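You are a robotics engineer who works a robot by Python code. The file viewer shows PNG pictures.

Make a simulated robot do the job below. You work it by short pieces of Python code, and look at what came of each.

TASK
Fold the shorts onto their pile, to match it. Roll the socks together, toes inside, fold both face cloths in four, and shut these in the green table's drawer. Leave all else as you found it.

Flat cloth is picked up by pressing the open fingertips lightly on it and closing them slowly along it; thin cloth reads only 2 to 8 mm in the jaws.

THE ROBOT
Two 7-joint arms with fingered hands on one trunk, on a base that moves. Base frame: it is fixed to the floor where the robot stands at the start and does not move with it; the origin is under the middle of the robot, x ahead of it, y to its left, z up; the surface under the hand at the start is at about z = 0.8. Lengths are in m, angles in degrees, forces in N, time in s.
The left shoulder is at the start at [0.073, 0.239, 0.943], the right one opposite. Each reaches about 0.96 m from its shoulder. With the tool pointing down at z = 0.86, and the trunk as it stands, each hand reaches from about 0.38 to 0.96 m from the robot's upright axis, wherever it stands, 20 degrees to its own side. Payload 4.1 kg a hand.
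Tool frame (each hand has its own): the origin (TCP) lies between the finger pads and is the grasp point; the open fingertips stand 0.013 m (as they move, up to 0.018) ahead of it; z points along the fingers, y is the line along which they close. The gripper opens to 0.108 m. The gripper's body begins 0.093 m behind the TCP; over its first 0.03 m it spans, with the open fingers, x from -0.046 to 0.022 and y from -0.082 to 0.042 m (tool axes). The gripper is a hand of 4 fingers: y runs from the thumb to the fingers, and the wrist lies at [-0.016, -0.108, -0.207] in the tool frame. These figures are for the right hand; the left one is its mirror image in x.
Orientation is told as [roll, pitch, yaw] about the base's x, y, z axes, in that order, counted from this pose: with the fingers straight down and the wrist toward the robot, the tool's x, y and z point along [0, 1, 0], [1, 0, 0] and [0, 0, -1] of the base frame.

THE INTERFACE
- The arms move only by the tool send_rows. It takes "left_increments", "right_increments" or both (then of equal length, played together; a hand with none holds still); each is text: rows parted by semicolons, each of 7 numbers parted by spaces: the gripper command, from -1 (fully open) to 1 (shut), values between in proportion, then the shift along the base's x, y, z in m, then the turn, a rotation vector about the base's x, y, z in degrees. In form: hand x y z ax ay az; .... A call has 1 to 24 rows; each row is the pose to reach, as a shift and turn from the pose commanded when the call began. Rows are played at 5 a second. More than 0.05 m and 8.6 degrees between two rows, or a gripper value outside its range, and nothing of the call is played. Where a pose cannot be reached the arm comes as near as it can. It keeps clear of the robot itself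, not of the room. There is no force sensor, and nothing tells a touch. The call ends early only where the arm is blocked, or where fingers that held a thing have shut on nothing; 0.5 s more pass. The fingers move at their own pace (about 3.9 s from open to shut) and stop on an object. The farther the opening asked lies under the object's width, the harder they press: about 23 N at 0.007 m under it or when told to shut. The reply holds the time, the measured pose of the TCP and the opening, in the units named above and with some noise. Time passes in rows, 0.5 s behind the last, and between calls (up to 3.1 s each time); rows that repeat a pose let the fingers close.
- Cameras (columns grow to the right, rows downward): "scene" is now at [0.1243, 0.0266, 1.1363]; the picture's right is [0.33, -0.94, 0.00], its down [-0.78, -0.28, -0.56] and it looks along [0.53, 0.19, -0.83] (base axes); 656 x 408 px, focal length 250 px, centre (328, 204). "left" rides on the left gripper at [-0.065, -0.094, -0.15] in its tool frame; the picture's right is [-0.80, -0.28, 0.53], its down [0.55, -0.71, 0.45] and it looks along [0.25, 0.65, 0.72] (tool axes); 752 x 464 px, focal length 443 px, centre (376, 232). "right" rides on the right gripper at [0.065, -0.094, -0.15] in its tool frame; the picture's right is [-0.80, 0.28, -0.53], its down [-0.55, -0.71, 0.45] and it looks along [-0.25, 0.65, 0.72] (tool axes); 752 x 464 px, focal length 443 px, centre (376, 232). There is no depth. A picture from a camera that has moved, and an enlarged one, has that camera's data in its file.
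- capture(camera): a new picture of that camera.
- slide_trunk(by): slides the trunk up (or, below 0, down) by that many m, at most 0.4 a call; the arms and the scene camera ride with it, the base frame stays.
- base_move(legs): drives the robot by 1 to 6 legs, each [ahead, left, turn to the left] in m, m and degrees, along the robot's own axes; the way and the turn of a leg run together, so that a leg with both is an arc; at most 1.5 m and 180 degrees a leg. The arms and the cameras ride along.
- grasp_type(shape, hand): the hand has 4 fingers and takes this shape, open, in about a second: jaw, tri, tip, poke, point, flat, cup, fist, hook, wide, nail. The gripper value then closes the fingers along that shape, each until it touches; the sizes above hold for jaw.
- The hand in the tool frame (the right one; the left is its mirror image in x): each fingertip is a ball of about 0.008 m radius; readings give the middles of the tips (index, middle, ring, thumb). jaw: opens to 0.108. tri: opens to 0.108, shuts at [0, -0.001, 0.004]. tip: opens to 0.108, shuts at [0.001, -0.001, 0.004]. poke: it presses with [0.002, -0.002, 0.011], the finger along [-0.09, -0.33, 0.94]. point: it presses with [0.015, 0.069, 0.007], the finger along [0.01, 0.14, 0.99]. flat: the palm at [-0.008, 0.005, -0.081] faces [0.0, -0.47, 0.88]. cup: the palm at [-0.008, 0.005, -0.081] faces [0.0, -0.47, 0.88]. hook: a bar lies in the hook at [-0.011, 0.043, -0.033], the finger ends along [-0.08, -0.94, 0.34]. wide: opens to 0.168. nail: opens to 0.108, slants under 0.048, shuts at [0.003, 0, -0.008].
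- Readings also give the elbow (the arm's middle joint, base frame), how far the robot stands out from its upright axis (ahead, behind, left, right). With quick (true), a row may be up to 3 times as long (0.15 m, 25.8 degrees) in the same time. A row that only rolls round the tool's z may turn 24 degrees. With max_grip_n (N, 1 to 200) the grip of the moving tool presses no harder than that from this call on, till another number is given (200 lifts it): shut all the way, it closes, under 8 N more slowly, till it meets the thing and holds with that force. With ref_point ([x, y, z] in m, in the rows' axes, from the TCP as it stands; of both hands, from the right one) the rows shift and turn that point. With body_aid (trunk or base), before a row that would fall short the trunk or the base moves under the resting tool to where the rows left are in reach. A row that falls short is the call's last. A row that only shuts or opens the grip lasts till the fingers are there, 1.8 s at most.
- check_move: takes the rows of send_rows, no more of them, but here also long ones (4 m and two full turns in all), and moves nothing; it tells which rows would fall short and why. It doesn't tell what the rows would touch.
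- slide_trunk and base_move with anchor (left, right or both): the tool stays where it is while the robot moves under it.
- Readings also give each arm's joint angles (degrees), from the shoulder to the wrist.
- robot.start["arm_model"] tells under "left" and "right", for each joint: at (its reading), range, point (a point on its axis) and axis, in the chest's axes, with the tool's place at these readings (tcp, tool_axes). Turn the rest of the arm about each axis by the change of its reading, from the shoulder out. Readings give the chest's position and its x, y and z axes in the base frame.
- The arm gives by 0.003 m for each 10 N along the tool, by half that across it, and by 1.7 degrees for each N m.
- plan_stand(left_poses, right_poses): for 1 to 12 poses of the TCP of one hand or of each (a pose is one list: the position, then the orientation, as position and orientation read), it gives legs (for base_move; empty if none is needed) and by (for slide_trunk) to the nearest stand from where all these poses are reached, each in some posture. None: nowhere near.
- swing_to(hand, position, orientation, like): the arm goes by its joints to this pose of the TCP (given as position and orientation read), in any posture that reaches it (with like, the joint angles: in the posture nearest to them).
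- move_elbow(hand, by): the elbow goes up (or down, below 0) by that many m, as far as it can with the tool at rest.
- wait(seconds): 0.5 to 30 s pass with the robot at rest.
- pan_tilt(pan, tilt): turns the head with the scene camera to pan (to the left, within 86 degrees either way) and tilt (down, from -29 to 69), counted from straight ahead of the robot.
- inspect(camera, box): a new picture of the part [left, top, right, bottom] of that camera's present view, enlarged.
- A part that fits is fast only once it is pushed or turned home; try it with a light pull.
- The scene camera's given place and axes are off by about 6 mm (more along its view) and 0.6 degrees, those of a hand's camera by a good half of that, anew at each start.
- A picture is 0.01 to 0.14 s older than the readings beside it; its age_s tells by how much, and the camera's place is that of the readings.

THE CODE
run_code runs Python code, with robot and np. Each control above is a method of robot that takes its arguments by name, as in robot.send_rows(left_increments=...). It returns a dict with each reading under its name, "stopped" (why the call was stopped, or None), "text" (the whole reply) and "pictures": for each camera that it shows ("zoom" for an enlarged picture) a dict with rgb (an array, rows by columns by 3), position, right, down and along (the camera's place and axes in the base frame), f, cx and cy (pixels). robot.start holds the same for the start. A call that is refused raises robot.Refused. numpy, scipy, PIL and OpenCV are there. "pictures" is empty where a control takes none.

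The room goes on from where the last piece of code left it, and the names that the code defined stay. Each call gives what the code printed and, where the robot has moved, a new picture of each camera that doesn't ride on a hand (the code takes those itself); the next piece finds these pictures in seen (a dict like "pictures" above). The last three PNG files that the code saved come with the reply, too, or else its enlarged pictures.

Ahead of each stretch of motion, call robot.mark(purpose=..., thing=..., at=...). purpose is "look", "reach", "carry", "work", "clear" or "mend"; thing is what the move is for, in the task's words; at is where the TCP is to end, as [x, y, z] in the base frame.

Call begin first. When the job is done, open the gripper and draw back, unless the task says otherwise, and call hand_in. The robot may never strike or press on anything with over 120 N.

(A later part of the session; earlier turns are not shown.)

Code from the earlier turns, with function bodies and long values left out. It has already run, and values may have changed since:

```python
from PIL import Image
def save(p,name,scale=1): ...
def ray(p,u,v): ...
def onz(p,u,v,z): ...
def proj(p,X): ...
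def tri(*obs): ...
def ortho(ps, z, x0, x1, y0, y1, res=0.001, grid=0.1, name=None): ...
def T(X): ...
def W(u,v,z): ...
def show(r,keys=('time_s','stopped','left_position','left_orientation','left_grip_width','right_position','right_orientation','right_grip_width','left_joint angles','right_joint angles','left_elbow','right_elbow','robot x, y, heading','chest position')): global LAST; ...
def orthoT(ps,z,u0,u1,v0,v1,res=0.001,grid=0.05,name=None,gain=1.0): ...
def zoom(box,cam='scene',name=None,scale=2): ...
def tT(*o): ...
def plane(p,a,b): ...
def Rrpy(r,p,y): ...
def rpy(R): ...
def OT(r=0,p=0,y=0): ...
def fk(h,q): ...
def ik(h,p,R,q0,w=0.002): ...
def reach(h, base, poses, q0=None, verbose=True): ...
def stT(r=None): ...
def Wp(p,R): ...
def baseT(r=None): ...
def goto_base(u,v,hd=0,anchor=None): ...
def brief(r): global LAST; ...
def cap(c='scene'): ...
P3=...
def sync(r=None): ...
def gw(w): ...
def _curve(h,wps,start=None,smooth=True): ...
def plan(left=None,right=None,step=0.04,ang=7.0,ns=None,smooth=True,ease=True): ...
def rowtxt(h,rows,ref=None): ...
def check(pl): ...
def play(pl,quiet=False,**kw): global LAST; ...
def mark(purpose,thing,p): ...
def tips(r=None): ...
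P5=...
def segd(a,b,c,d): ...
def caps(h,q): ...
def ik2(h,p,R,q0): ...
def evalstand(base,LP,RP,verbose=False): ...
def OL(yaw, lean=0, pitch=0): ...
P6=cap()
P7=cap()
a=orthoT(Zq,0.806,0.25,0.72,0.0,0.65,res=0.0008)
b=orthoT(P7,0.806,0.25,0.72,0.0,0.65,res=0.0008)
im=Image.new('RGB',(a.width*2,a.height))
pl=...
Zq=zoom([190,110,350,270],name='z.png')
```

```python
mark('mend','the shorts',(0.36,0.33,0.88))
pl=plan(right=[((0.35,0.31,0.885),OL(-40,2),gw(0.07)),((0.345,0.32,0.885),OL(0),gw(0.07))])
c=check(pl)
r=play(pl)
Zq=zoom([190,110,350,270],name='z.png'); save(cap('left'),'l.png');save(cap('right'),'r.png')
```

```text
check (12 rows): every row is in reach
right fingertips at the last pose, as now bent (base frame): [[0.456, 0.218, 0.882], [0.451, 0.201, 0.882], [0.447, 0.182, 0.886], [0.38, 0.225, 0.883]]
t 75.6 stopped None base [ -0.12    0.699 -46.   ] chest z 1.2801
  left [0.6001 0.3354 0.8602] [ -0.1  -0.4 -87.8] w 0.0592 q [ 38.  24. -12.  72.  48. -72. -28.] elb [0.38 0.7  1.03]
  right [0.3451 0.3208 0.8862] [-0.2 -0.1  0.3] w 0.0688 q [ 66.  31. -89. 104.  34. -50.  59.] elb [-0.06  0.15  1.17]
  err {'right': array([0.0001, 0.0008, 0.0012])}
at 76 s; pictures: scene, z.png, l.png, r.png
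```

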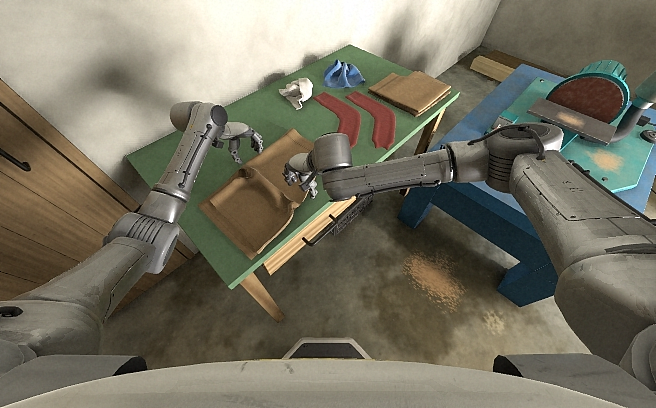

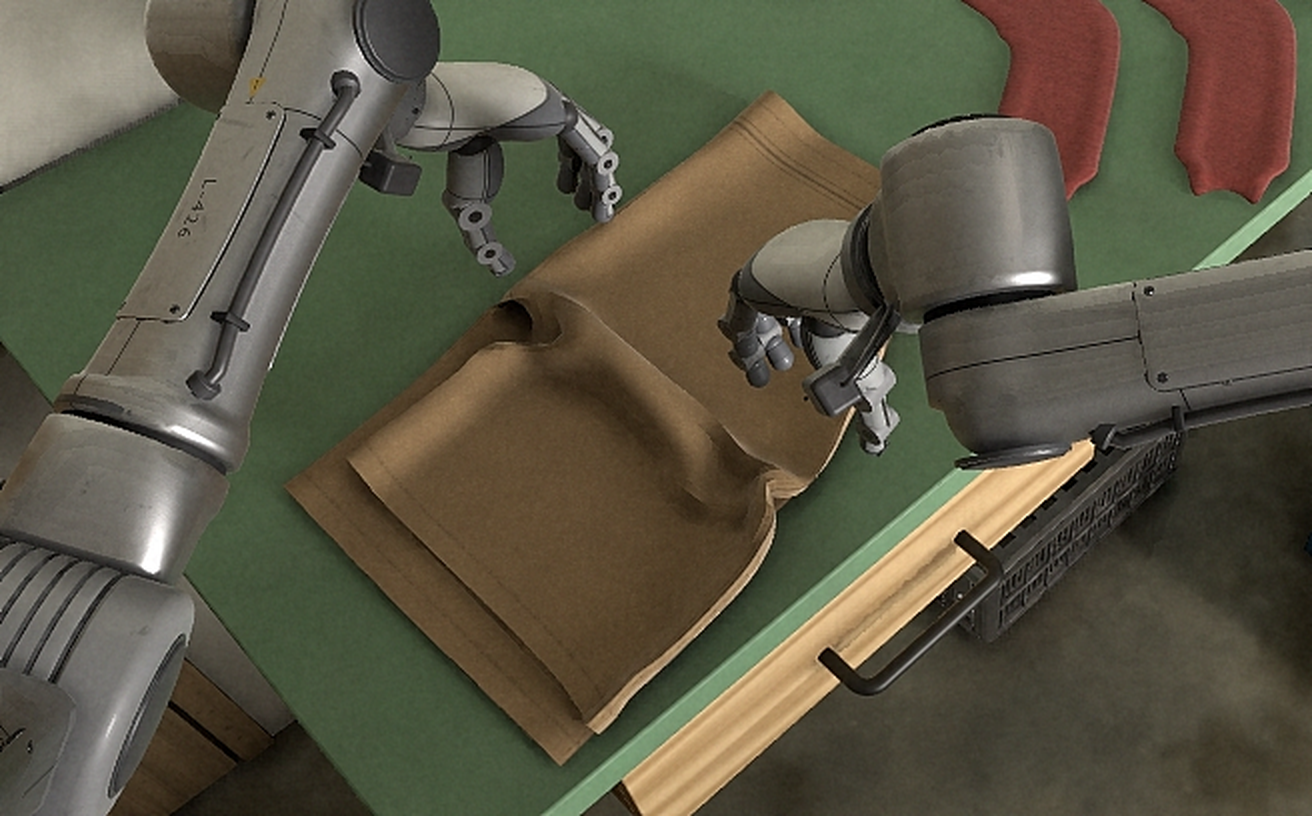

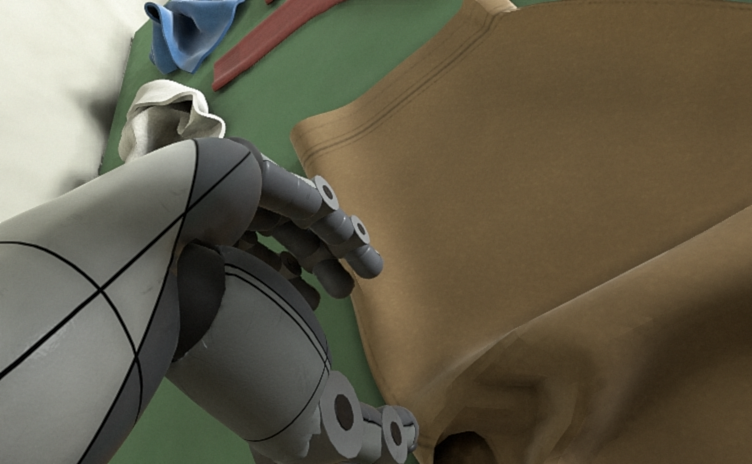

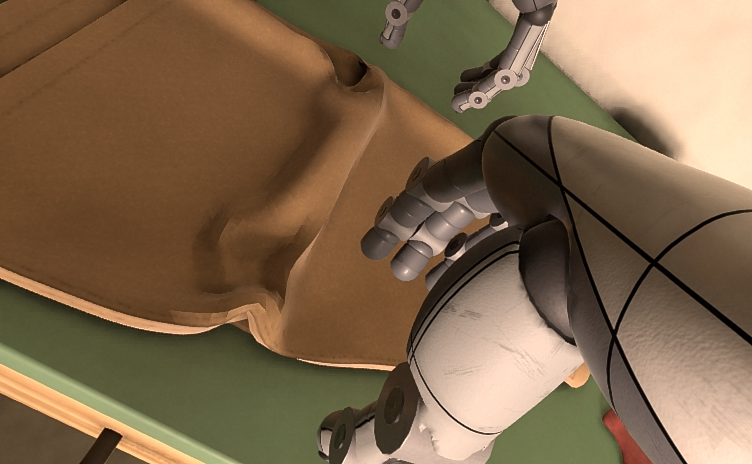

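```python
mark('mend','the shorts',(0.47,0.49,0.816))
pl=plan(left=[((0.55,0.41,0.875),OL(-88),gw(0.05)),((0.475,0.455,0.855),None,gw(0.05)),((0.47,0.455,0.8165),)],
        right=[((0.41,0.285,0.875),OL(0),gw(0.07)),((0.48,0.26,0.85),),((0.485,0.26,0.8135),)],step=[0.035,0.035,0.012])
c=check(pl)
if 'every row' in c['text']:
    r=play(pl); tips()
    pl=plan(left=[((0.47,0.49,0.8158),)],step=0.005)
    r=play(pl); tips()
    Zq=zoom([190,110,350,270],name='z.png'); save(cap('left'),'l.png');save(cap('right'),'r.png')
```

```text
check (9 rows): every row is in reach
left fingertips at the last pose, as now bent (base frame): [[0.556, 0.281, 0.813], [0.575, 0.276, 0.813], [0.592, 0.272, 0.816], [0.586, 0.352, 0.813]]
right fingertips at the last pose, as now bent (base frame): [[0.58, 0.122, 0.811], [0.575, 0.105, 0.811], [0.571, 0.086, 0.815], [0.494, 0.131, 0.811]]
t 78.5 stopped None base [ -0.12    0.699 -46.   ] chest z 1.2809
  left [0.4695 0.456  0.8171] [ -0.2  -0.1 -87.7] w 0.0499 q [ 11.  24. -11. 108.  40. -76. -19.] elb [0.29 0.84 0.94]
  right [0.4857 0.2616 0.8164] [-0.2 -0.2  0.3] w 0.0691 q [ 71.   9. -93.  55.  62. -30.  31.] elb [0.05 0.25 1.15]
  err {'left': array([-0.0005,  0.001 ,  0.0006]), 'right': array([0.0007, 0.0016, 0.0029])}
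left tool [[-0.0084, 0.0327, 0.0036], [0.0096, 0.033, 0.004], [0.0276, 0.0327, 0.0001], [0.0032, -0.0334, 0.003]] 
   z [0.8056 0.8051 0.809  0.806 ]
right tool [[0.0095, 0.0424, 0.0042], [-0.0095, 0.0414, 0.0041], [-0.028, 0.043, 0.0006], [-0.0053, -0.0435, 0.003]] 
   z [0.8043 0.8045 0.808  0.8053]
t 80.6 stopped None base [ -0.12    0.699 -46.   ] chest z 1.2809
  left [0.4691 0.4902 0.8169] [ -0.2  -0.3 -87.8] w 0.0502 q [  8.  26.  -9. 111.  42. -76. -20.] elb [0.28 0.87 0.94]
  right [0.4862 0.2613 0.8164] [-0.2 -0.2  0.2] w 0.0738 q [ 71.   9. -93.  55.  62. -30.  31.] elb [0.06 0.25 1.15]
  err {'left': array([-0.0009,  0.0002,  0.0011])}
left tool [[-0.0073, 0.0318, 0.0039], [0.0096, 0.033, 0.004], [0.0276, 0.0327, 0.0001], [0.0032, -0.0334, 0.003]] 
   z [0.8052 0.805  0.8089 0.8057]
right tool [[0.0085, 0.043, 0.0039], [-0.0095, 0.0414, 0.0041], [-0.028, 0.043, 0.0006], [-0.0049, -0.0433, 0.0039]] 
   z [0.8046 0.8045 0.808  0.8044]
at 81 s; pictures: scene, z.png, l.png, r.png
```

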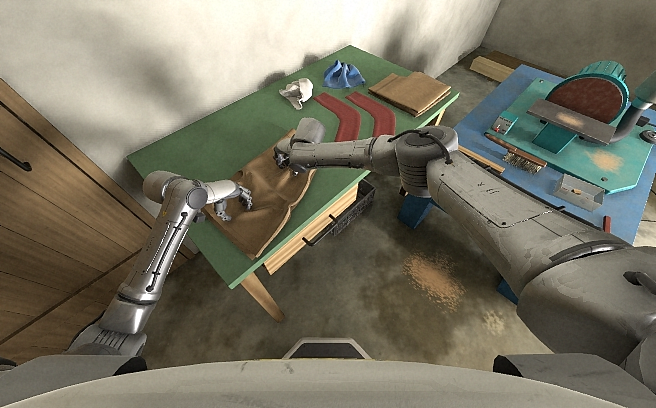

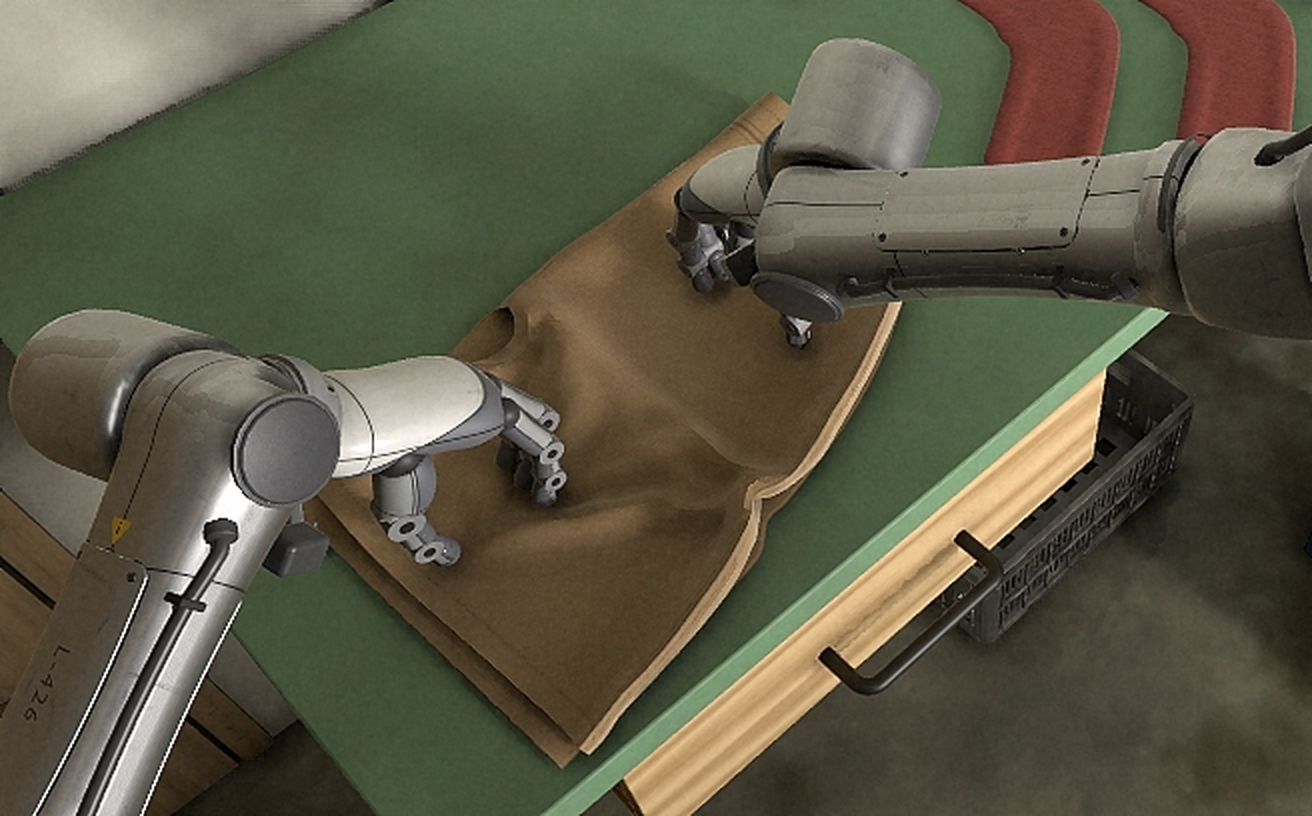

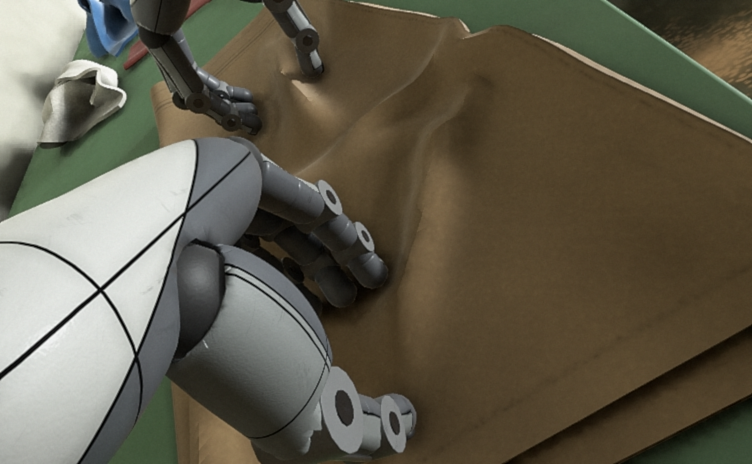

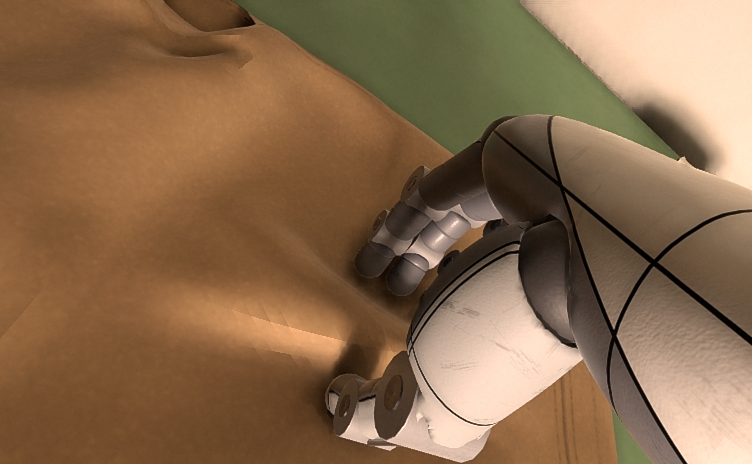

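```python
mark('work','the shorts',(0.385,0.26,0.816))
Zq0=Zq
pl=plan(left=[((0.47,0.488,0.8135),),((0.44,0.488,0.8135),)],right=[((0.485,0.26,0.813),),((0.455,0.26,0.813),)],step=0.008)
r=play(pl)
Zq=zoom([190,110,350,270]); 
def side(*ims,name='o.png'):
    im=Image.new('RGB',(sum(i.width for i in ims),max(i.height for i in ims))); x=0
    for i in ims: im.paste(i,(x,0)); x+=i.width
    im.save(name)
side(orthoT(Zq0,0.806,0.22,0.72,0.03,0.62,res=0.0008),orthoT(Zq,0.806,0.22,0.72,0.03,0.62,res=0.0008))
```

```text
t 82.9 stopped None base [ -0.12    0.699 -46.   ] chest z 1.2809
  left [0.4406 0.4892 0.8164] [  0.   -0.3 -87.7] w 0.0484 q [  5.  24. -11. 115.  39. -77. -18.] elb [0.26 0.87 0.93]
  right [0.4564 0.2611 0.8163] [-0.3 -0.3  0.3] w 0.0471 q [ 69.  15. -92.  65.  52. -32.  38.] elb [0.02 0.22 1.15]
  err {'left': array([0.0006, 0.0012, 0.0029]), 'right': array([0.0014, 0.0011, 0.0033])}
at 83 s; pictures: scene, o.png
```

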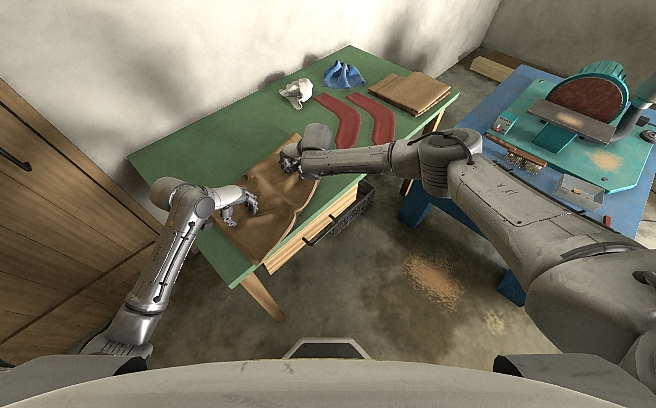

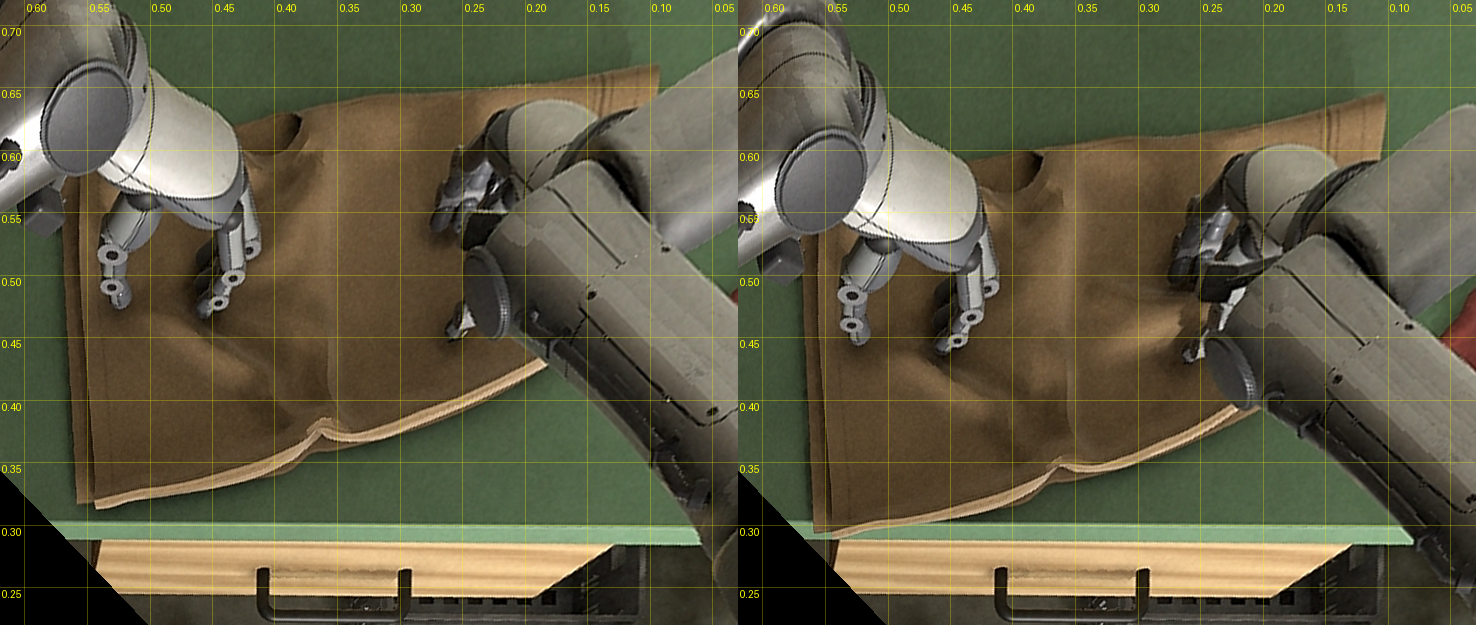

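```python
tips()
pl=plan(left=[((0.355,0.488,0.8148),)],right=[((0.37,0.26,0.8148),)],step=0.01)
c=check(pl)
if 'every row' in c['text']:
    r=play(pl); tips()
    Zq=zoom([200,120,360,280],name='z.png'); orthoT(Zq,0.806,0.15,0.65,0.03,0.62,res=0.0007,name='o.png')
```

```text
left tool [[-0.0089, 0.033, 0.0045], [0.0096, 0.033, 0.004], [0.0276, 0.0327, 0.0001], [0.0032, -0.0334, 0.003]] 
   z [0.8041 0.8046 0.8085 0.8052]
right tool [[0.0084, 0.0302, 0.0043], [-0.0091, 0.0302, 0.0042], [-0.0271, 0.0237, 0.0006], [-0.0039, -0.0308, 0.0016]] 
   z [0.8041 0.8043 0.808  0.8066]
check (9 rows): every row is in reach
left fingertips at the last pose, as now bent (base frame): [[0.455, 0.348, 0.811], [0.474, 0.344, 0.811], [0.491, 0.339, 0.815], [0.482, 0.409, 0.812]]
right fingertips at the last pose, as now bent (base frame): [[0.458, 0.155, 0.812], [0.453, 0.138, 0.812], [0.442, 0.122, 0.816], [0.395, 0.16, 0.814]]
t 85.4 stopped None base [ -0.12    0.699 -46.   ] chest z 1.2801
  left [0.3553 0.4893 0.8162] [ -0.1  -0.2 -87.6] w 0.0515 q [ -1.  20. -18. 125.  29. -79. -12.] elb [0.21 0.88 0.92]
  right [0.3699 0.2611 0.8168] [-0.2 -0.2  0.3] w 0.0468 q [ 63.  28. -90.  86.  38. -37.  49.] elb [-0.05  0.16  1.14]
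  err {'left': array([0.0003, 0.0013, 0.0014]), 'right': array([-0.0001,  0.0011,  0.002 ])}
left tool [[-0.0089, 0.033, 0.0045], [0.0083, 0.0325, 0.0042], [0.0276, 0.0327, 0.0001], [0.0032, -0.0331, 0.0022]] 
   z [0.8038 0.8041 0.8082 0.8059]
right tool [[0.0084, 0.0302, 0.0043], [-0.0091, 0.0302, 0.0042], [-0.0271, 0.0237, 0.0006], [-0.0039, -0.0308, 0.0016]] 
   z [0.8046 0.8047 0.8084 0.8071]
at 85 s; pictures: scene, z.png, o.png
```

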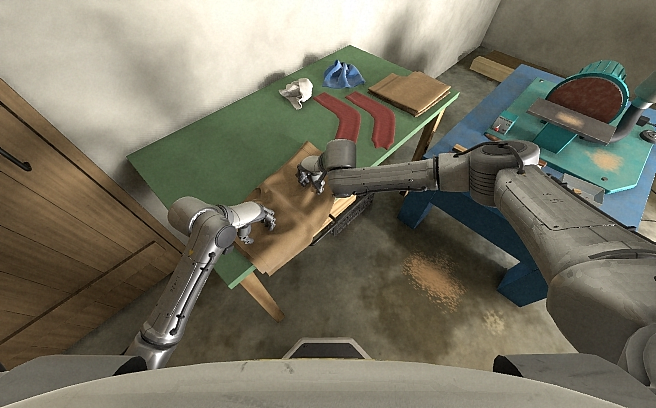

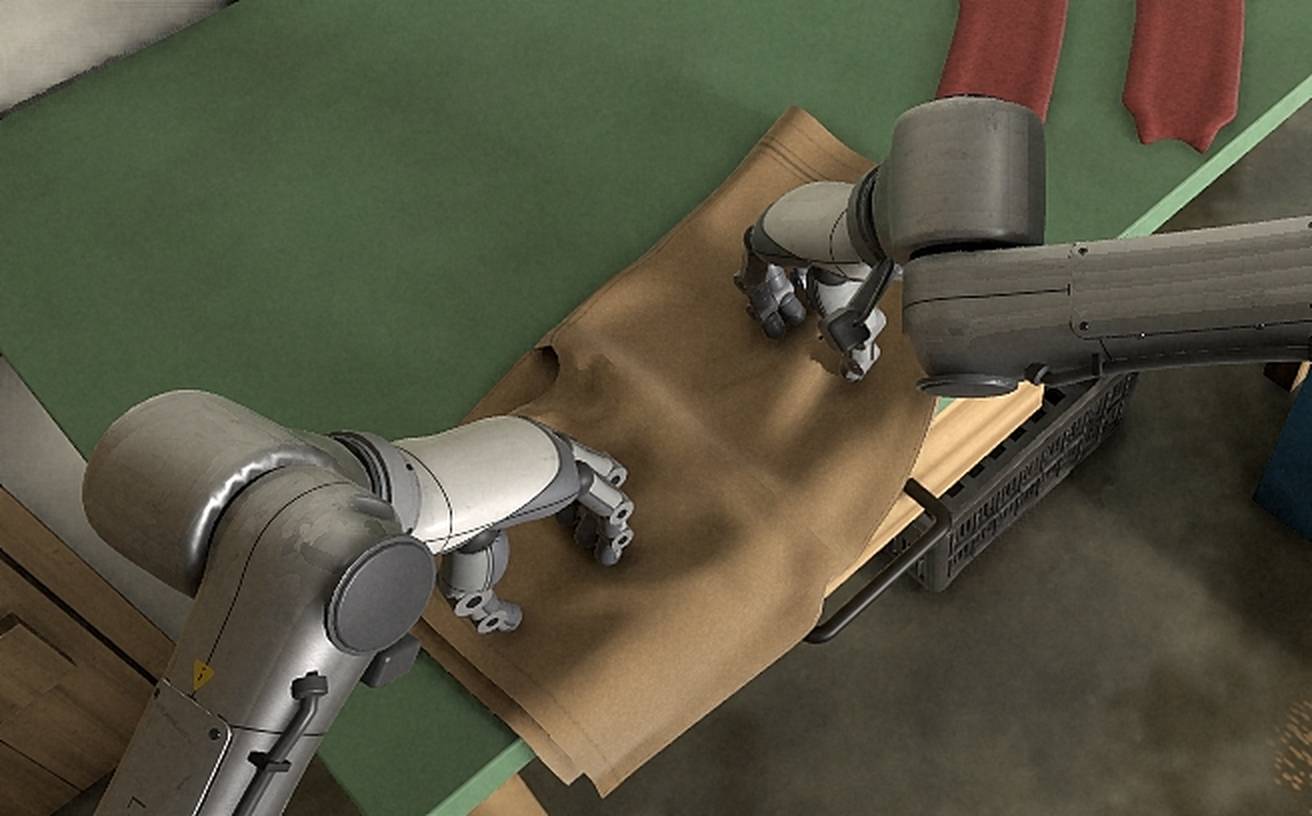

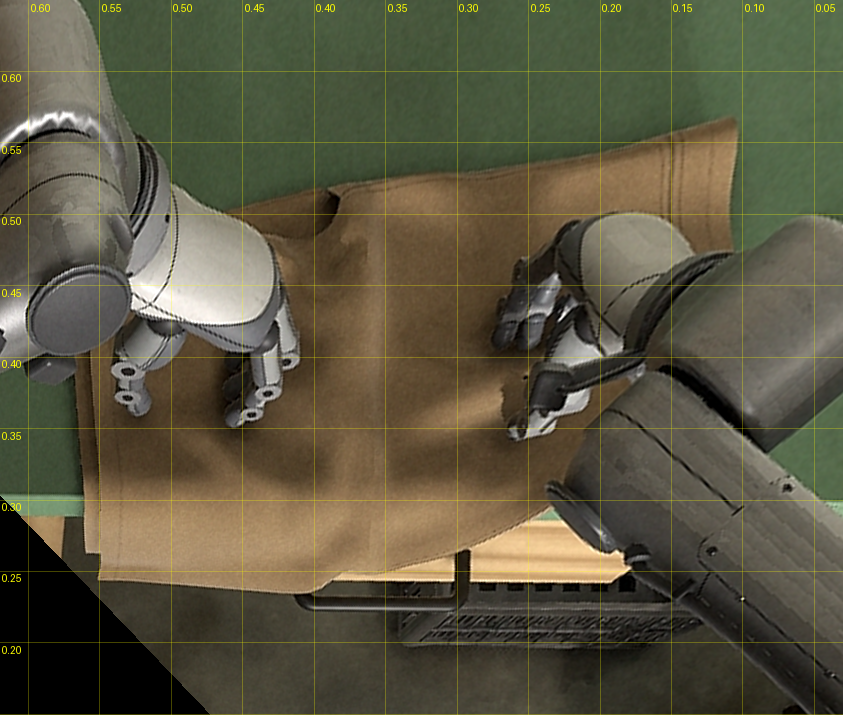

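```python
# handle corners: front view P5 (base -0.107) / P3 and oblique view P7
print('handle L',tT((P3,305,331),(P5,305,270),(P7,311,245)))
print('handle R',tT((P3,353,331),(P5,352,270),(P7,335.5,224)))
print('post L',tT((P5,305.5,256),(P7,303,239)),'post R',tT((P5,352.5,257),(P7,330,215)))
print('table corner NL',tT((P3,195,305),(P5,196.5,241),(P7,228,287),(P6,207,211)))
print('drawer lower right',tT((P5,406,265),(P7,356,200),(P3,404,319)))
pl=plan(right=[((0.36,0.255,0.85),OL(0,0,-8),gw(0.07)),((0.26,0.24,0.86),OL(0,0,-45),gw(0.07)),((0.21,0.24,0.815),OL(0,0,-80),gw(0.06))])
c=check(pl)
```

```text
handle L (array([0.2437, 0.3861, 0.6821]), [array([0.6, 8.9]), array([  3.4, -18.6]), array([3.8, 9.2])])
handle R (array([0.2528, 0.2513, 0.6466]), [array([1.8, 6.8]), array([  1.6, -16.4]), array([3.6, 8.2])])
post L (array([0.253 , 0.3912, 0.7264]), [array([  0.1, -14.4]), array([8., 9.])]) post R (array([0.2522, 0.2624, 0.7252]), [array([ -0.6, -14.8]), array([7.9, 8.5])])
table corner NL (array([0.2826, 0.6497, 0.8014]), [array([-3.9, 10.1]), array([  8.4, -22.9]), array([2.9, 7.1]), array([-2. ,  7.2])])
drawer lower right (array([0.2954, 0.0733, 0.5794]), [array([ -1.7, -14.9]), array([3. , 7.3]), array([5. , 6.2])])
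check (12 rows): every row is in reach
right fingertips at the last pose, as now bent (base frame): [[0.278, 0.184, 0.846], [0.273, 0.166, 0.845], [0.263, 0.15, 0.84], [0.262, 0.175, 0.785]]
at 86 s; pictures: scene
```

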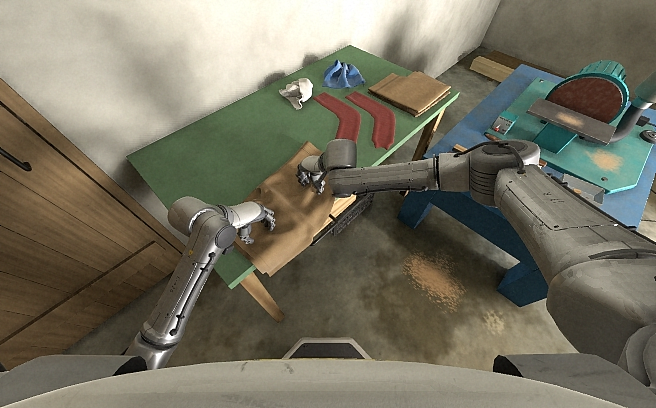

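```python
print('handle L',tT((P3,305,331),(P6,307,241.5),(P7,311,245)))
print('handle R',tT((P3,353,331),(P6,352,242),(P7,335.5,224)))
print('post L',tT((P6,307.5,229.5),(P7,303,239)),'post R',tT((P6,352,230),(P7,330,215)))
print('table corner NL',tT((P3,195,305),(P7,228,287),(P6,207,211)))
print('drawer lower right',tT((P6,404,239),(P7,356,200),(P3,404,319)))
print('drawer lower left',tT((P6,259,237),(P7,270,274)))
```

```text
handle L (array([0.258 , 0.3858, 0.7258]), [array([-0.2,  0.4]), array([ 0.7, -1.3]), array([0.2, 0.9])])
handle R (array([0.2626, 0.261 , 0.7068]), [array([-0.1, -0.4]), array([-0.2, -0.1]), array([0.4, 0.1])])
post L (array([0.2939, 0.3878, 0.7259]), [array([ 0.2, -0.6]), array([0.2, 0.5])]) post R (array([0.2907, 0.2602, 0.7313]), [array([ 0.3, -0.9]), array([0.3, 0.7])])
table corner NL (array([0.3021, 0.6453, 0.807 ]), [array([-0.5,  0.8]), array([-0.6,  0. ]), array([ 0.9, -0.2])])
drawer lower right (array([0.2986, 0.1003, 0.6566]), [array([-2.3, -0.2]), array([0. , 0.1]), array([2.6, 0.3])])
drawer lower left (array([0.2937, 0.5357, 0.6851]), [array([ 0.5, -1.5]), array([0.7, 1.3])])
at 86 s; pictures: none, as the robot has not moved
```

```python
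mark('reach','the shorts',(0.21,0.24,0.815))
r=play(pl); tips()
Rd=cap('right'); save(Rd,'r.png',1.5); Zq=zoom([200,120,360,280],name='z.png')
```

```text
t 89.6 stopped None base [ -0.12    0.699 -46.   ] chest z 1.2811
  left [0.3546 0.489  0.8164] [ -0.1  -0.1 -87.7] w 0.0502 q [ -1.  20. -18. 124.  29. -79. -12.] elb [0.21 0.88 0.92]
  right [0.2107 0.2412 0.8164] [  0.2 -80.   -0.3] w 0.0598 q [  3.  12. -29.  64. -10.  60.  24.] elb [-0.25  0.4   0.91]
  err {'right': array([0.0007, 0.0012, 0.0014])}
left tool [[-0.0089, 0.033, 0.0045], [0.01, 0.0334, 0.004], [0.0276, 0.0327, 0.0001], [0.0038, -0.0327, 0.0033]] 
   z [0.804  0.8044 0.8083 0.805 ]
right tool [[0.0076, 0.0379, 0.0045], [-0.009, 0.0379, 0.0039], [-0.0271, 0.0377, -0.0001], [-0.0042, -0.038, 0.0029]] 
   z [0.8449 0.845  0.8455 0.7705]
at 90 s; pictures: scene, r.png, z.png
```

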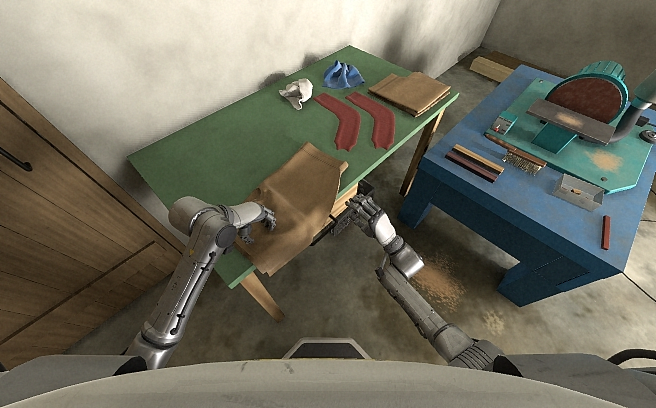

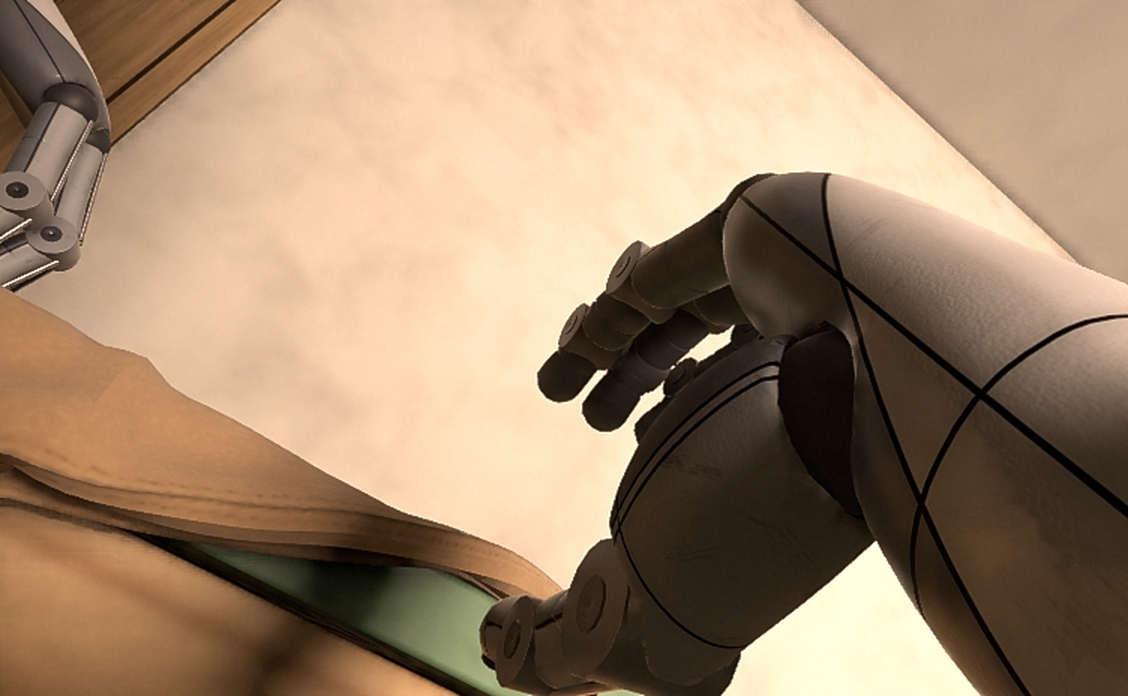

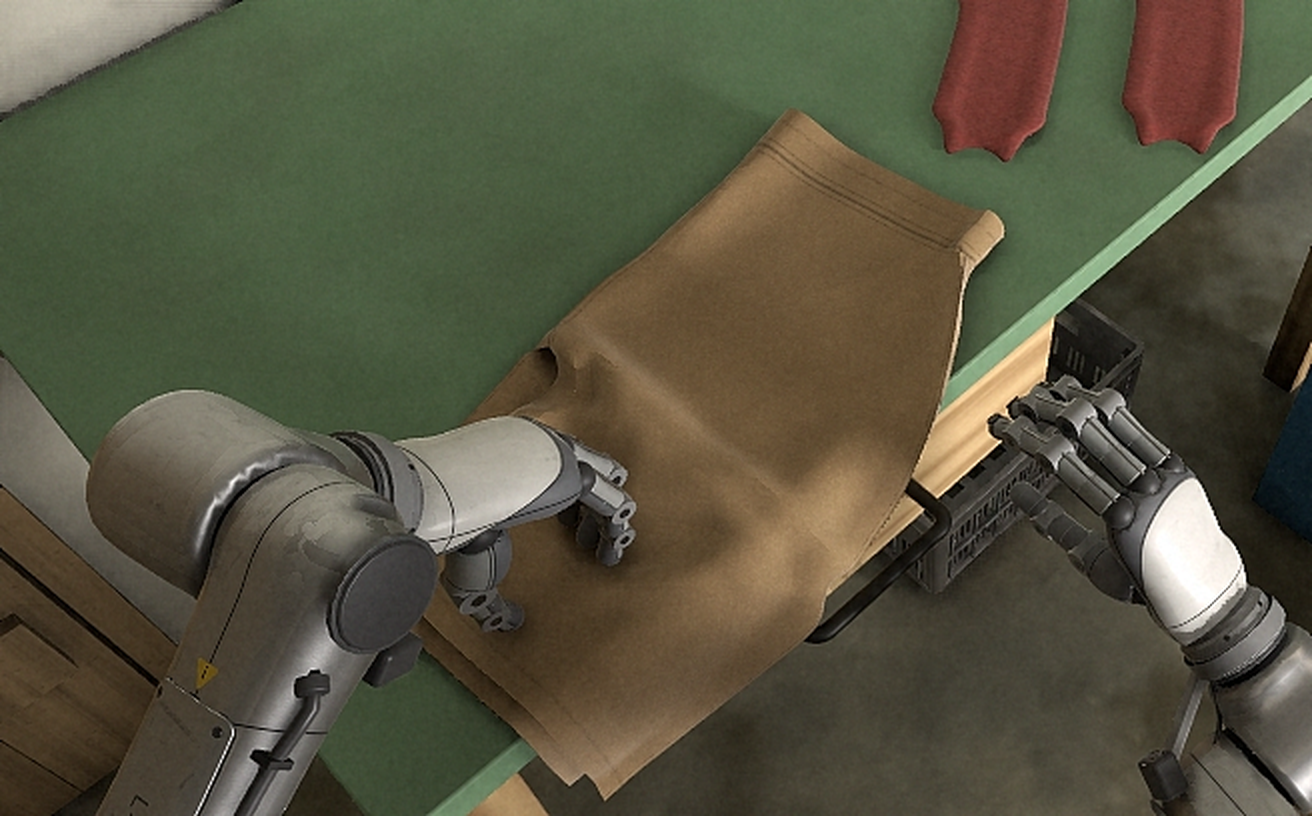

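```python
def onu(p,px,py,u):
    o,d=ray(p,px,py); o=T(o); d=T(d); return o+d*(u-o[0])/d[0]
print('cam',T(Rd['position']))
for px,py in [(0,497),(100,518),(200,540),(300,557),(400,563)]:
    print(px,py,[np.round(onu(Rd,px/1.5,py/1.5,u),3).tolist() for u in (0.26,0.275,0.29)])
print('table top edge',T(onz(Rd,450/1.5,572/1.5,0.80)),T(onz(Rd,490/1.5,594/1.5,0.80)),onu(Rd,490/1.5,594/1.5,0.295))
print('table low edge',onu(Rd,200/1.5,555/1.5,0.295),onu(Rd,480/1.5,675/1.5,0.295))
orthoT(Zq,0.79,0.15,0.65,0.03,0.62,res=0.0007,name='o.png');
```

```text
cam [0.0474 0.3071 0.75  ]
0 497 [[0.26, 0.357, 0.754], [0.275, 0.36, 0.754], [0.29, 0.364, 0.755]]
100 518 [[0.26, 0.336, 0.76], [0.275, 0.338, 0.76], [0.29, 0.34, 0.761]]
200 540 [[0.26, 0.312, 0.766], [0.275, 0.312, 0.767], [0.29, 0.313, 0.768]]
300 557 [[0.26, 0.287, 0.773], [0.275, 0.285, 0.775], [0.29, 0.284, 0.777]]
400 563 [[0.26, 0.26, 0.785], [0.275, 0.256, 0.787], [0.29, 0.253, 0.79]]
table top edge [0.3157 0.2276 0.8   ] [0.3156 0.2083 0.8   ] [0.295  0.2159 0.7962]
table low edge [0.295  0.3103 0.7643] [0.295  0.2068 0.7702]
at 90 s; pictures: o.png
```

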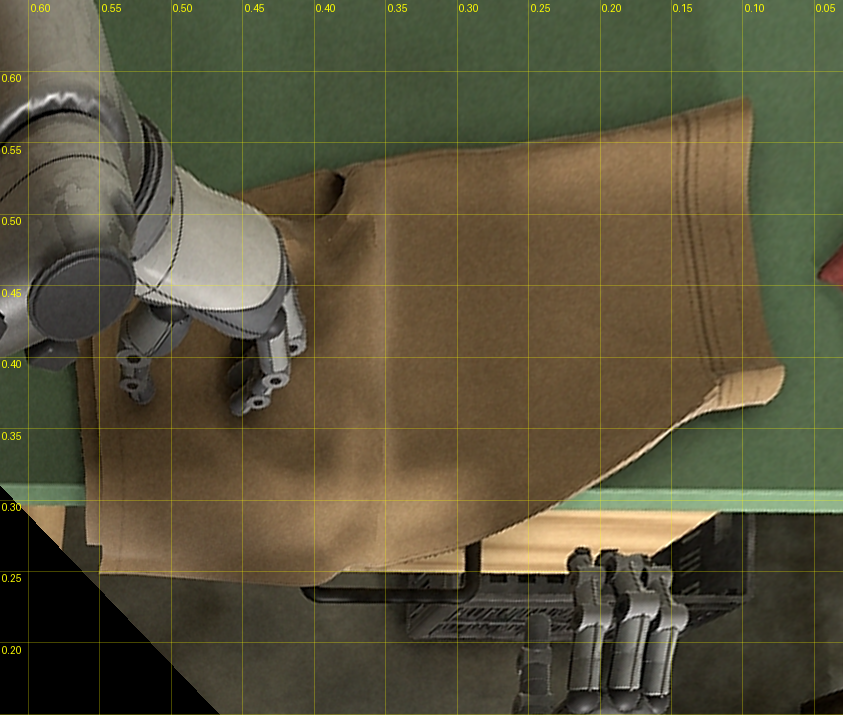

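```python
mark('reach','the shorts',(0.285,0.352,0.815))
pl=plan(right=[((0.262,0.27,0.803),),((0.286,0.285,0.803),),((0.287,0.305,0.815),),((0.287,0.352,0.825),)],step=[0.025,0.01,0.008,0.012])
c=check(pl)
if 'every row' in c['text']:
    r=play(pl); tips()
    Rd=cap('right'); save(Rd,'r.png',1.5); Zq=zoom([250,170,360,270],name='z.png')
```

```text
check (13 rows): every row is in reach
right fingertips at the last pose, as now bent (base frame): [[0.382, 0.27, 0.863], [0.378, 0.254, 0.863], [0.369, 0.237, 0.863], [0.366, 0.262, 0.788]]
t 92.8 stopped None base [ -0.12    0.699 -46.   ] chest z 1.2811
  left [0.3548 0.4891 0.8164] [ -0.2  -0.2 -87.7] w 0.0496 q [ -1.  20. -18. 124.  29. -79. -12.] elb [0.21 0.88 0.92]
  right [0.2872 0.3535 0.8258] [  0. -80.  -0.] w 0.0598 q [  1.   1. -33.  67. -14.  52.  16.] elb [-0.21  0.47  0.9 ]
  err {'right': array([0.0002, 0.0015, 0.0008])}
left tool [[-0.0089, 0.033, 0.0045], [0.0087, 0.0338, 0.004], [0.0276, 0.0327, 0.0001], [0.0038, -0.0327, 0.0033]] 
   z [0.804  0.8045 0.8083 0.805 ]
right tool [[0.0076, 0.0379, 0.0045], [-0.009, 0.0379, 0.0039], [-0.0271, 0.0377, -0.0001], [-0.0042, -0.038, 0.0029]] 
   z [0.8543 0.8544 0.8549 0.7799]
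at 93 s; pictures: scene, r.png, z.png
```

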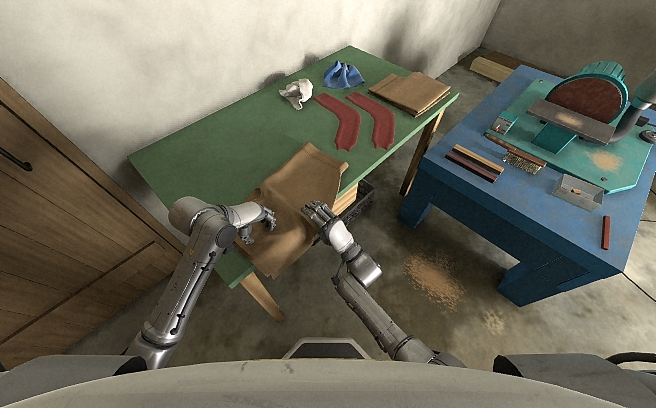

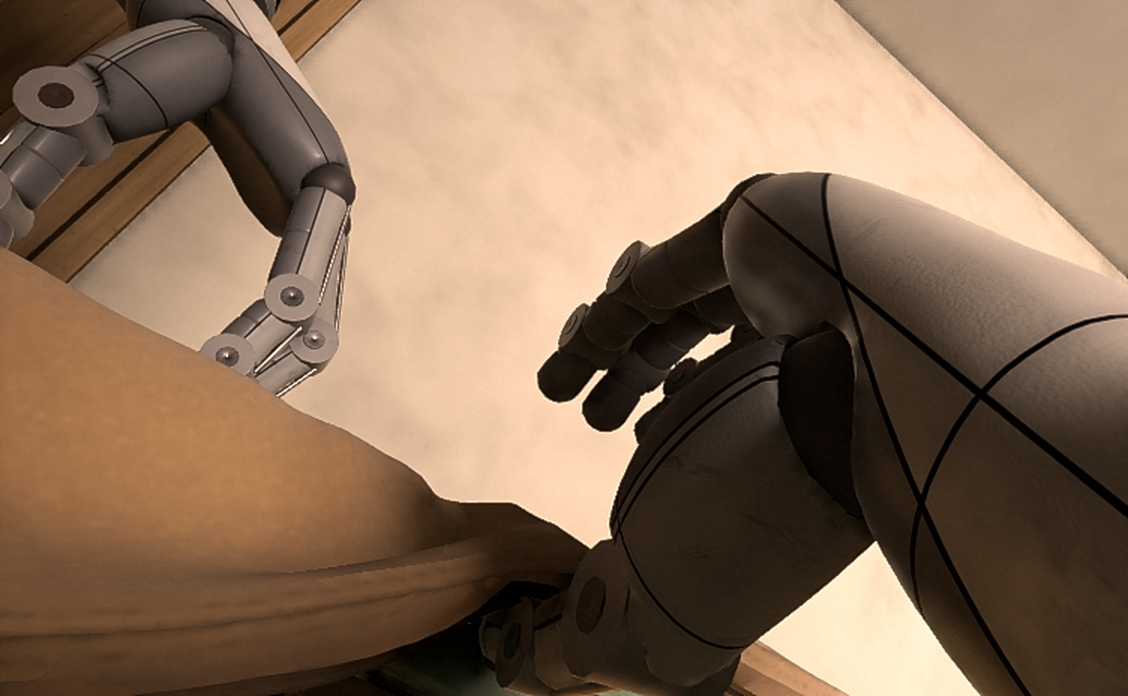

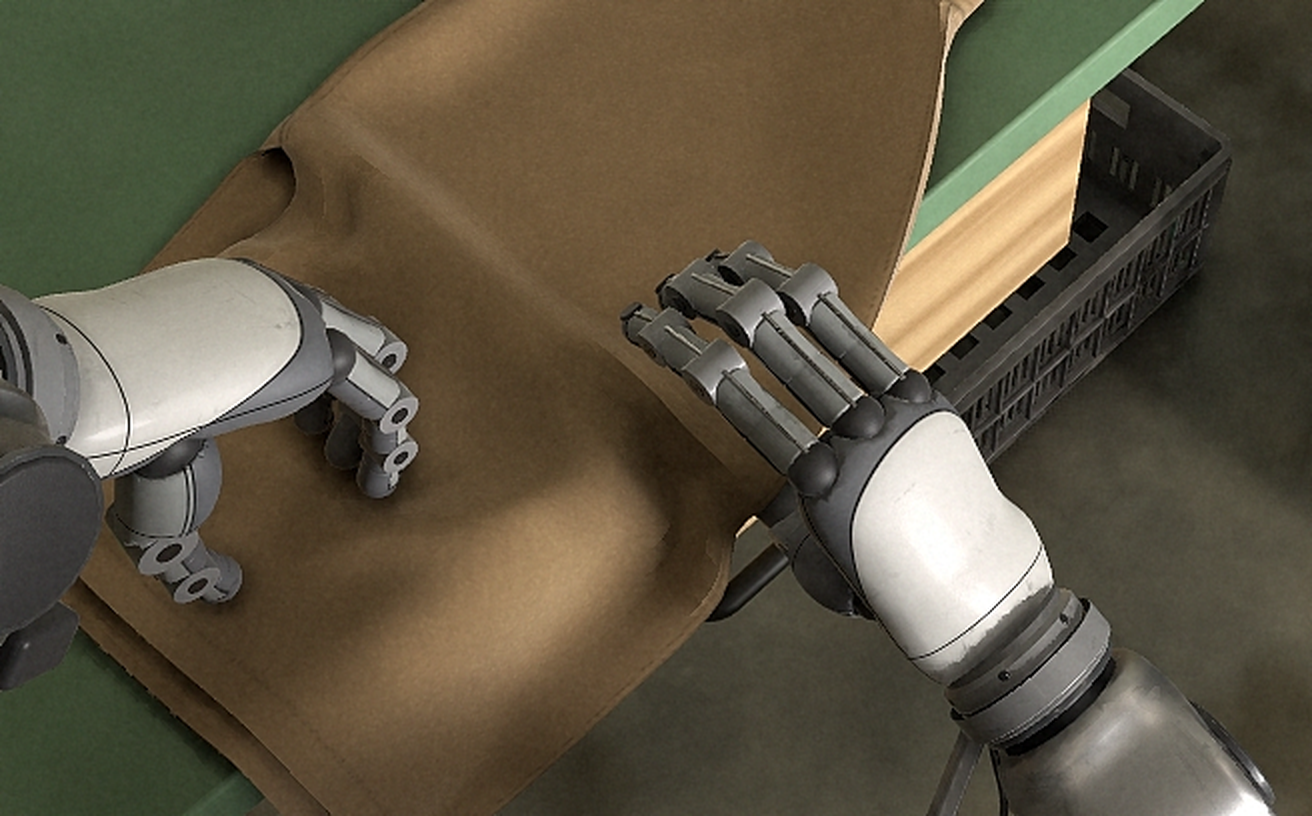

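```python
pl=plan(right=[((0.285,0.352,0.818),None,gw(0.03)),((0.284,0.352,0.813),None,1.0),(None,None,1.0)],ns=[4,5,1])
r=play(pl); tips()
mark('reach','the shorts',(0.50,0.368,0.815))
pl=plan(left=[((0.37,0.485,0.85),None,gw(0.055)),((0.47,0.40,0.865),OL(-85),gw(0.055)),((0.50,0.37,0.85),OL(-85),gw(0.055))],step=0.03)
c=check(pl)
if 'every row' in c['text']:
    r=play(pl)
    save(cap('left'),'l.png');save(cap('right'),'r.png'); Zq=zoom([210,140,350,270],name='z.png')
```

```text
t 96.0 stopped None base [ -0.12    0.699 -46.   ] chest z 1.2811
  left [0.3547 0.489  0.8164] [ -0.2  -0.2 -87.7] w 0.0502 q [ -1.  20. -18. 124.  29. -79. -12.] elb [0.21 0.88 0.92]
  right [0.2841 0.3538 0.8139] [  0.2 -80.1  -0.2] w 0.0043 q [  1.   1. -33.  64. -13.  54.  15.] elb [-0.21  0.47  0.9 ]
  err {'right': array([0.0001, 0.0018, 0.0009])}
left tool [[-0.0089, 0.033, 0.0045], [0.0104, 0.033, 0.0046], [0.0276, 0.0327, 0.0001], [0.0038, -0.0327, 0.0033]] 
   z [0.804  0.8039 0.8083 0.805 ]
right tool [[0.0101, 0.0073, 0.004], [-0.0097, 0.0085, 0.0038], [-0.0272, 0.0033, 0.0005], [0.001, -0.0073, 0.0024]] 
   z [0.8124 0.8136 0.809  0.7983]
check (8 rows): every row is in reach
left fingertips at the last pose, as now bent (base frame): [[0.565, 0.195, 0.846], [0.584, 0.192, 0.846], [0.602, 0.188, 0.85], [0.589, 0.258, 0.847]]
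t 98.3 stopped None base [ -0.12    0.699 -46.   ] chest z 1.2811
  left [0.4996 0.371  0.8495] [ -0.2   0.3 -85.1] w 0.0549 q [ 24.  20. -13.  96.  37. -78. -15.] elb [0.32 0.75 0.97]
  right [0.284  0.3541 0.8139] [  0. -80.  -0.] w 0.0037 q [  1.   1. -33.  64. -13.  54.  15.] elb [-0.21  0.47  0.9 ]
  err {'left': array([-0.0004,  0.001 , -0.0005])}
at 98 s; pictures: scene, l.png, r.png, z.png
```

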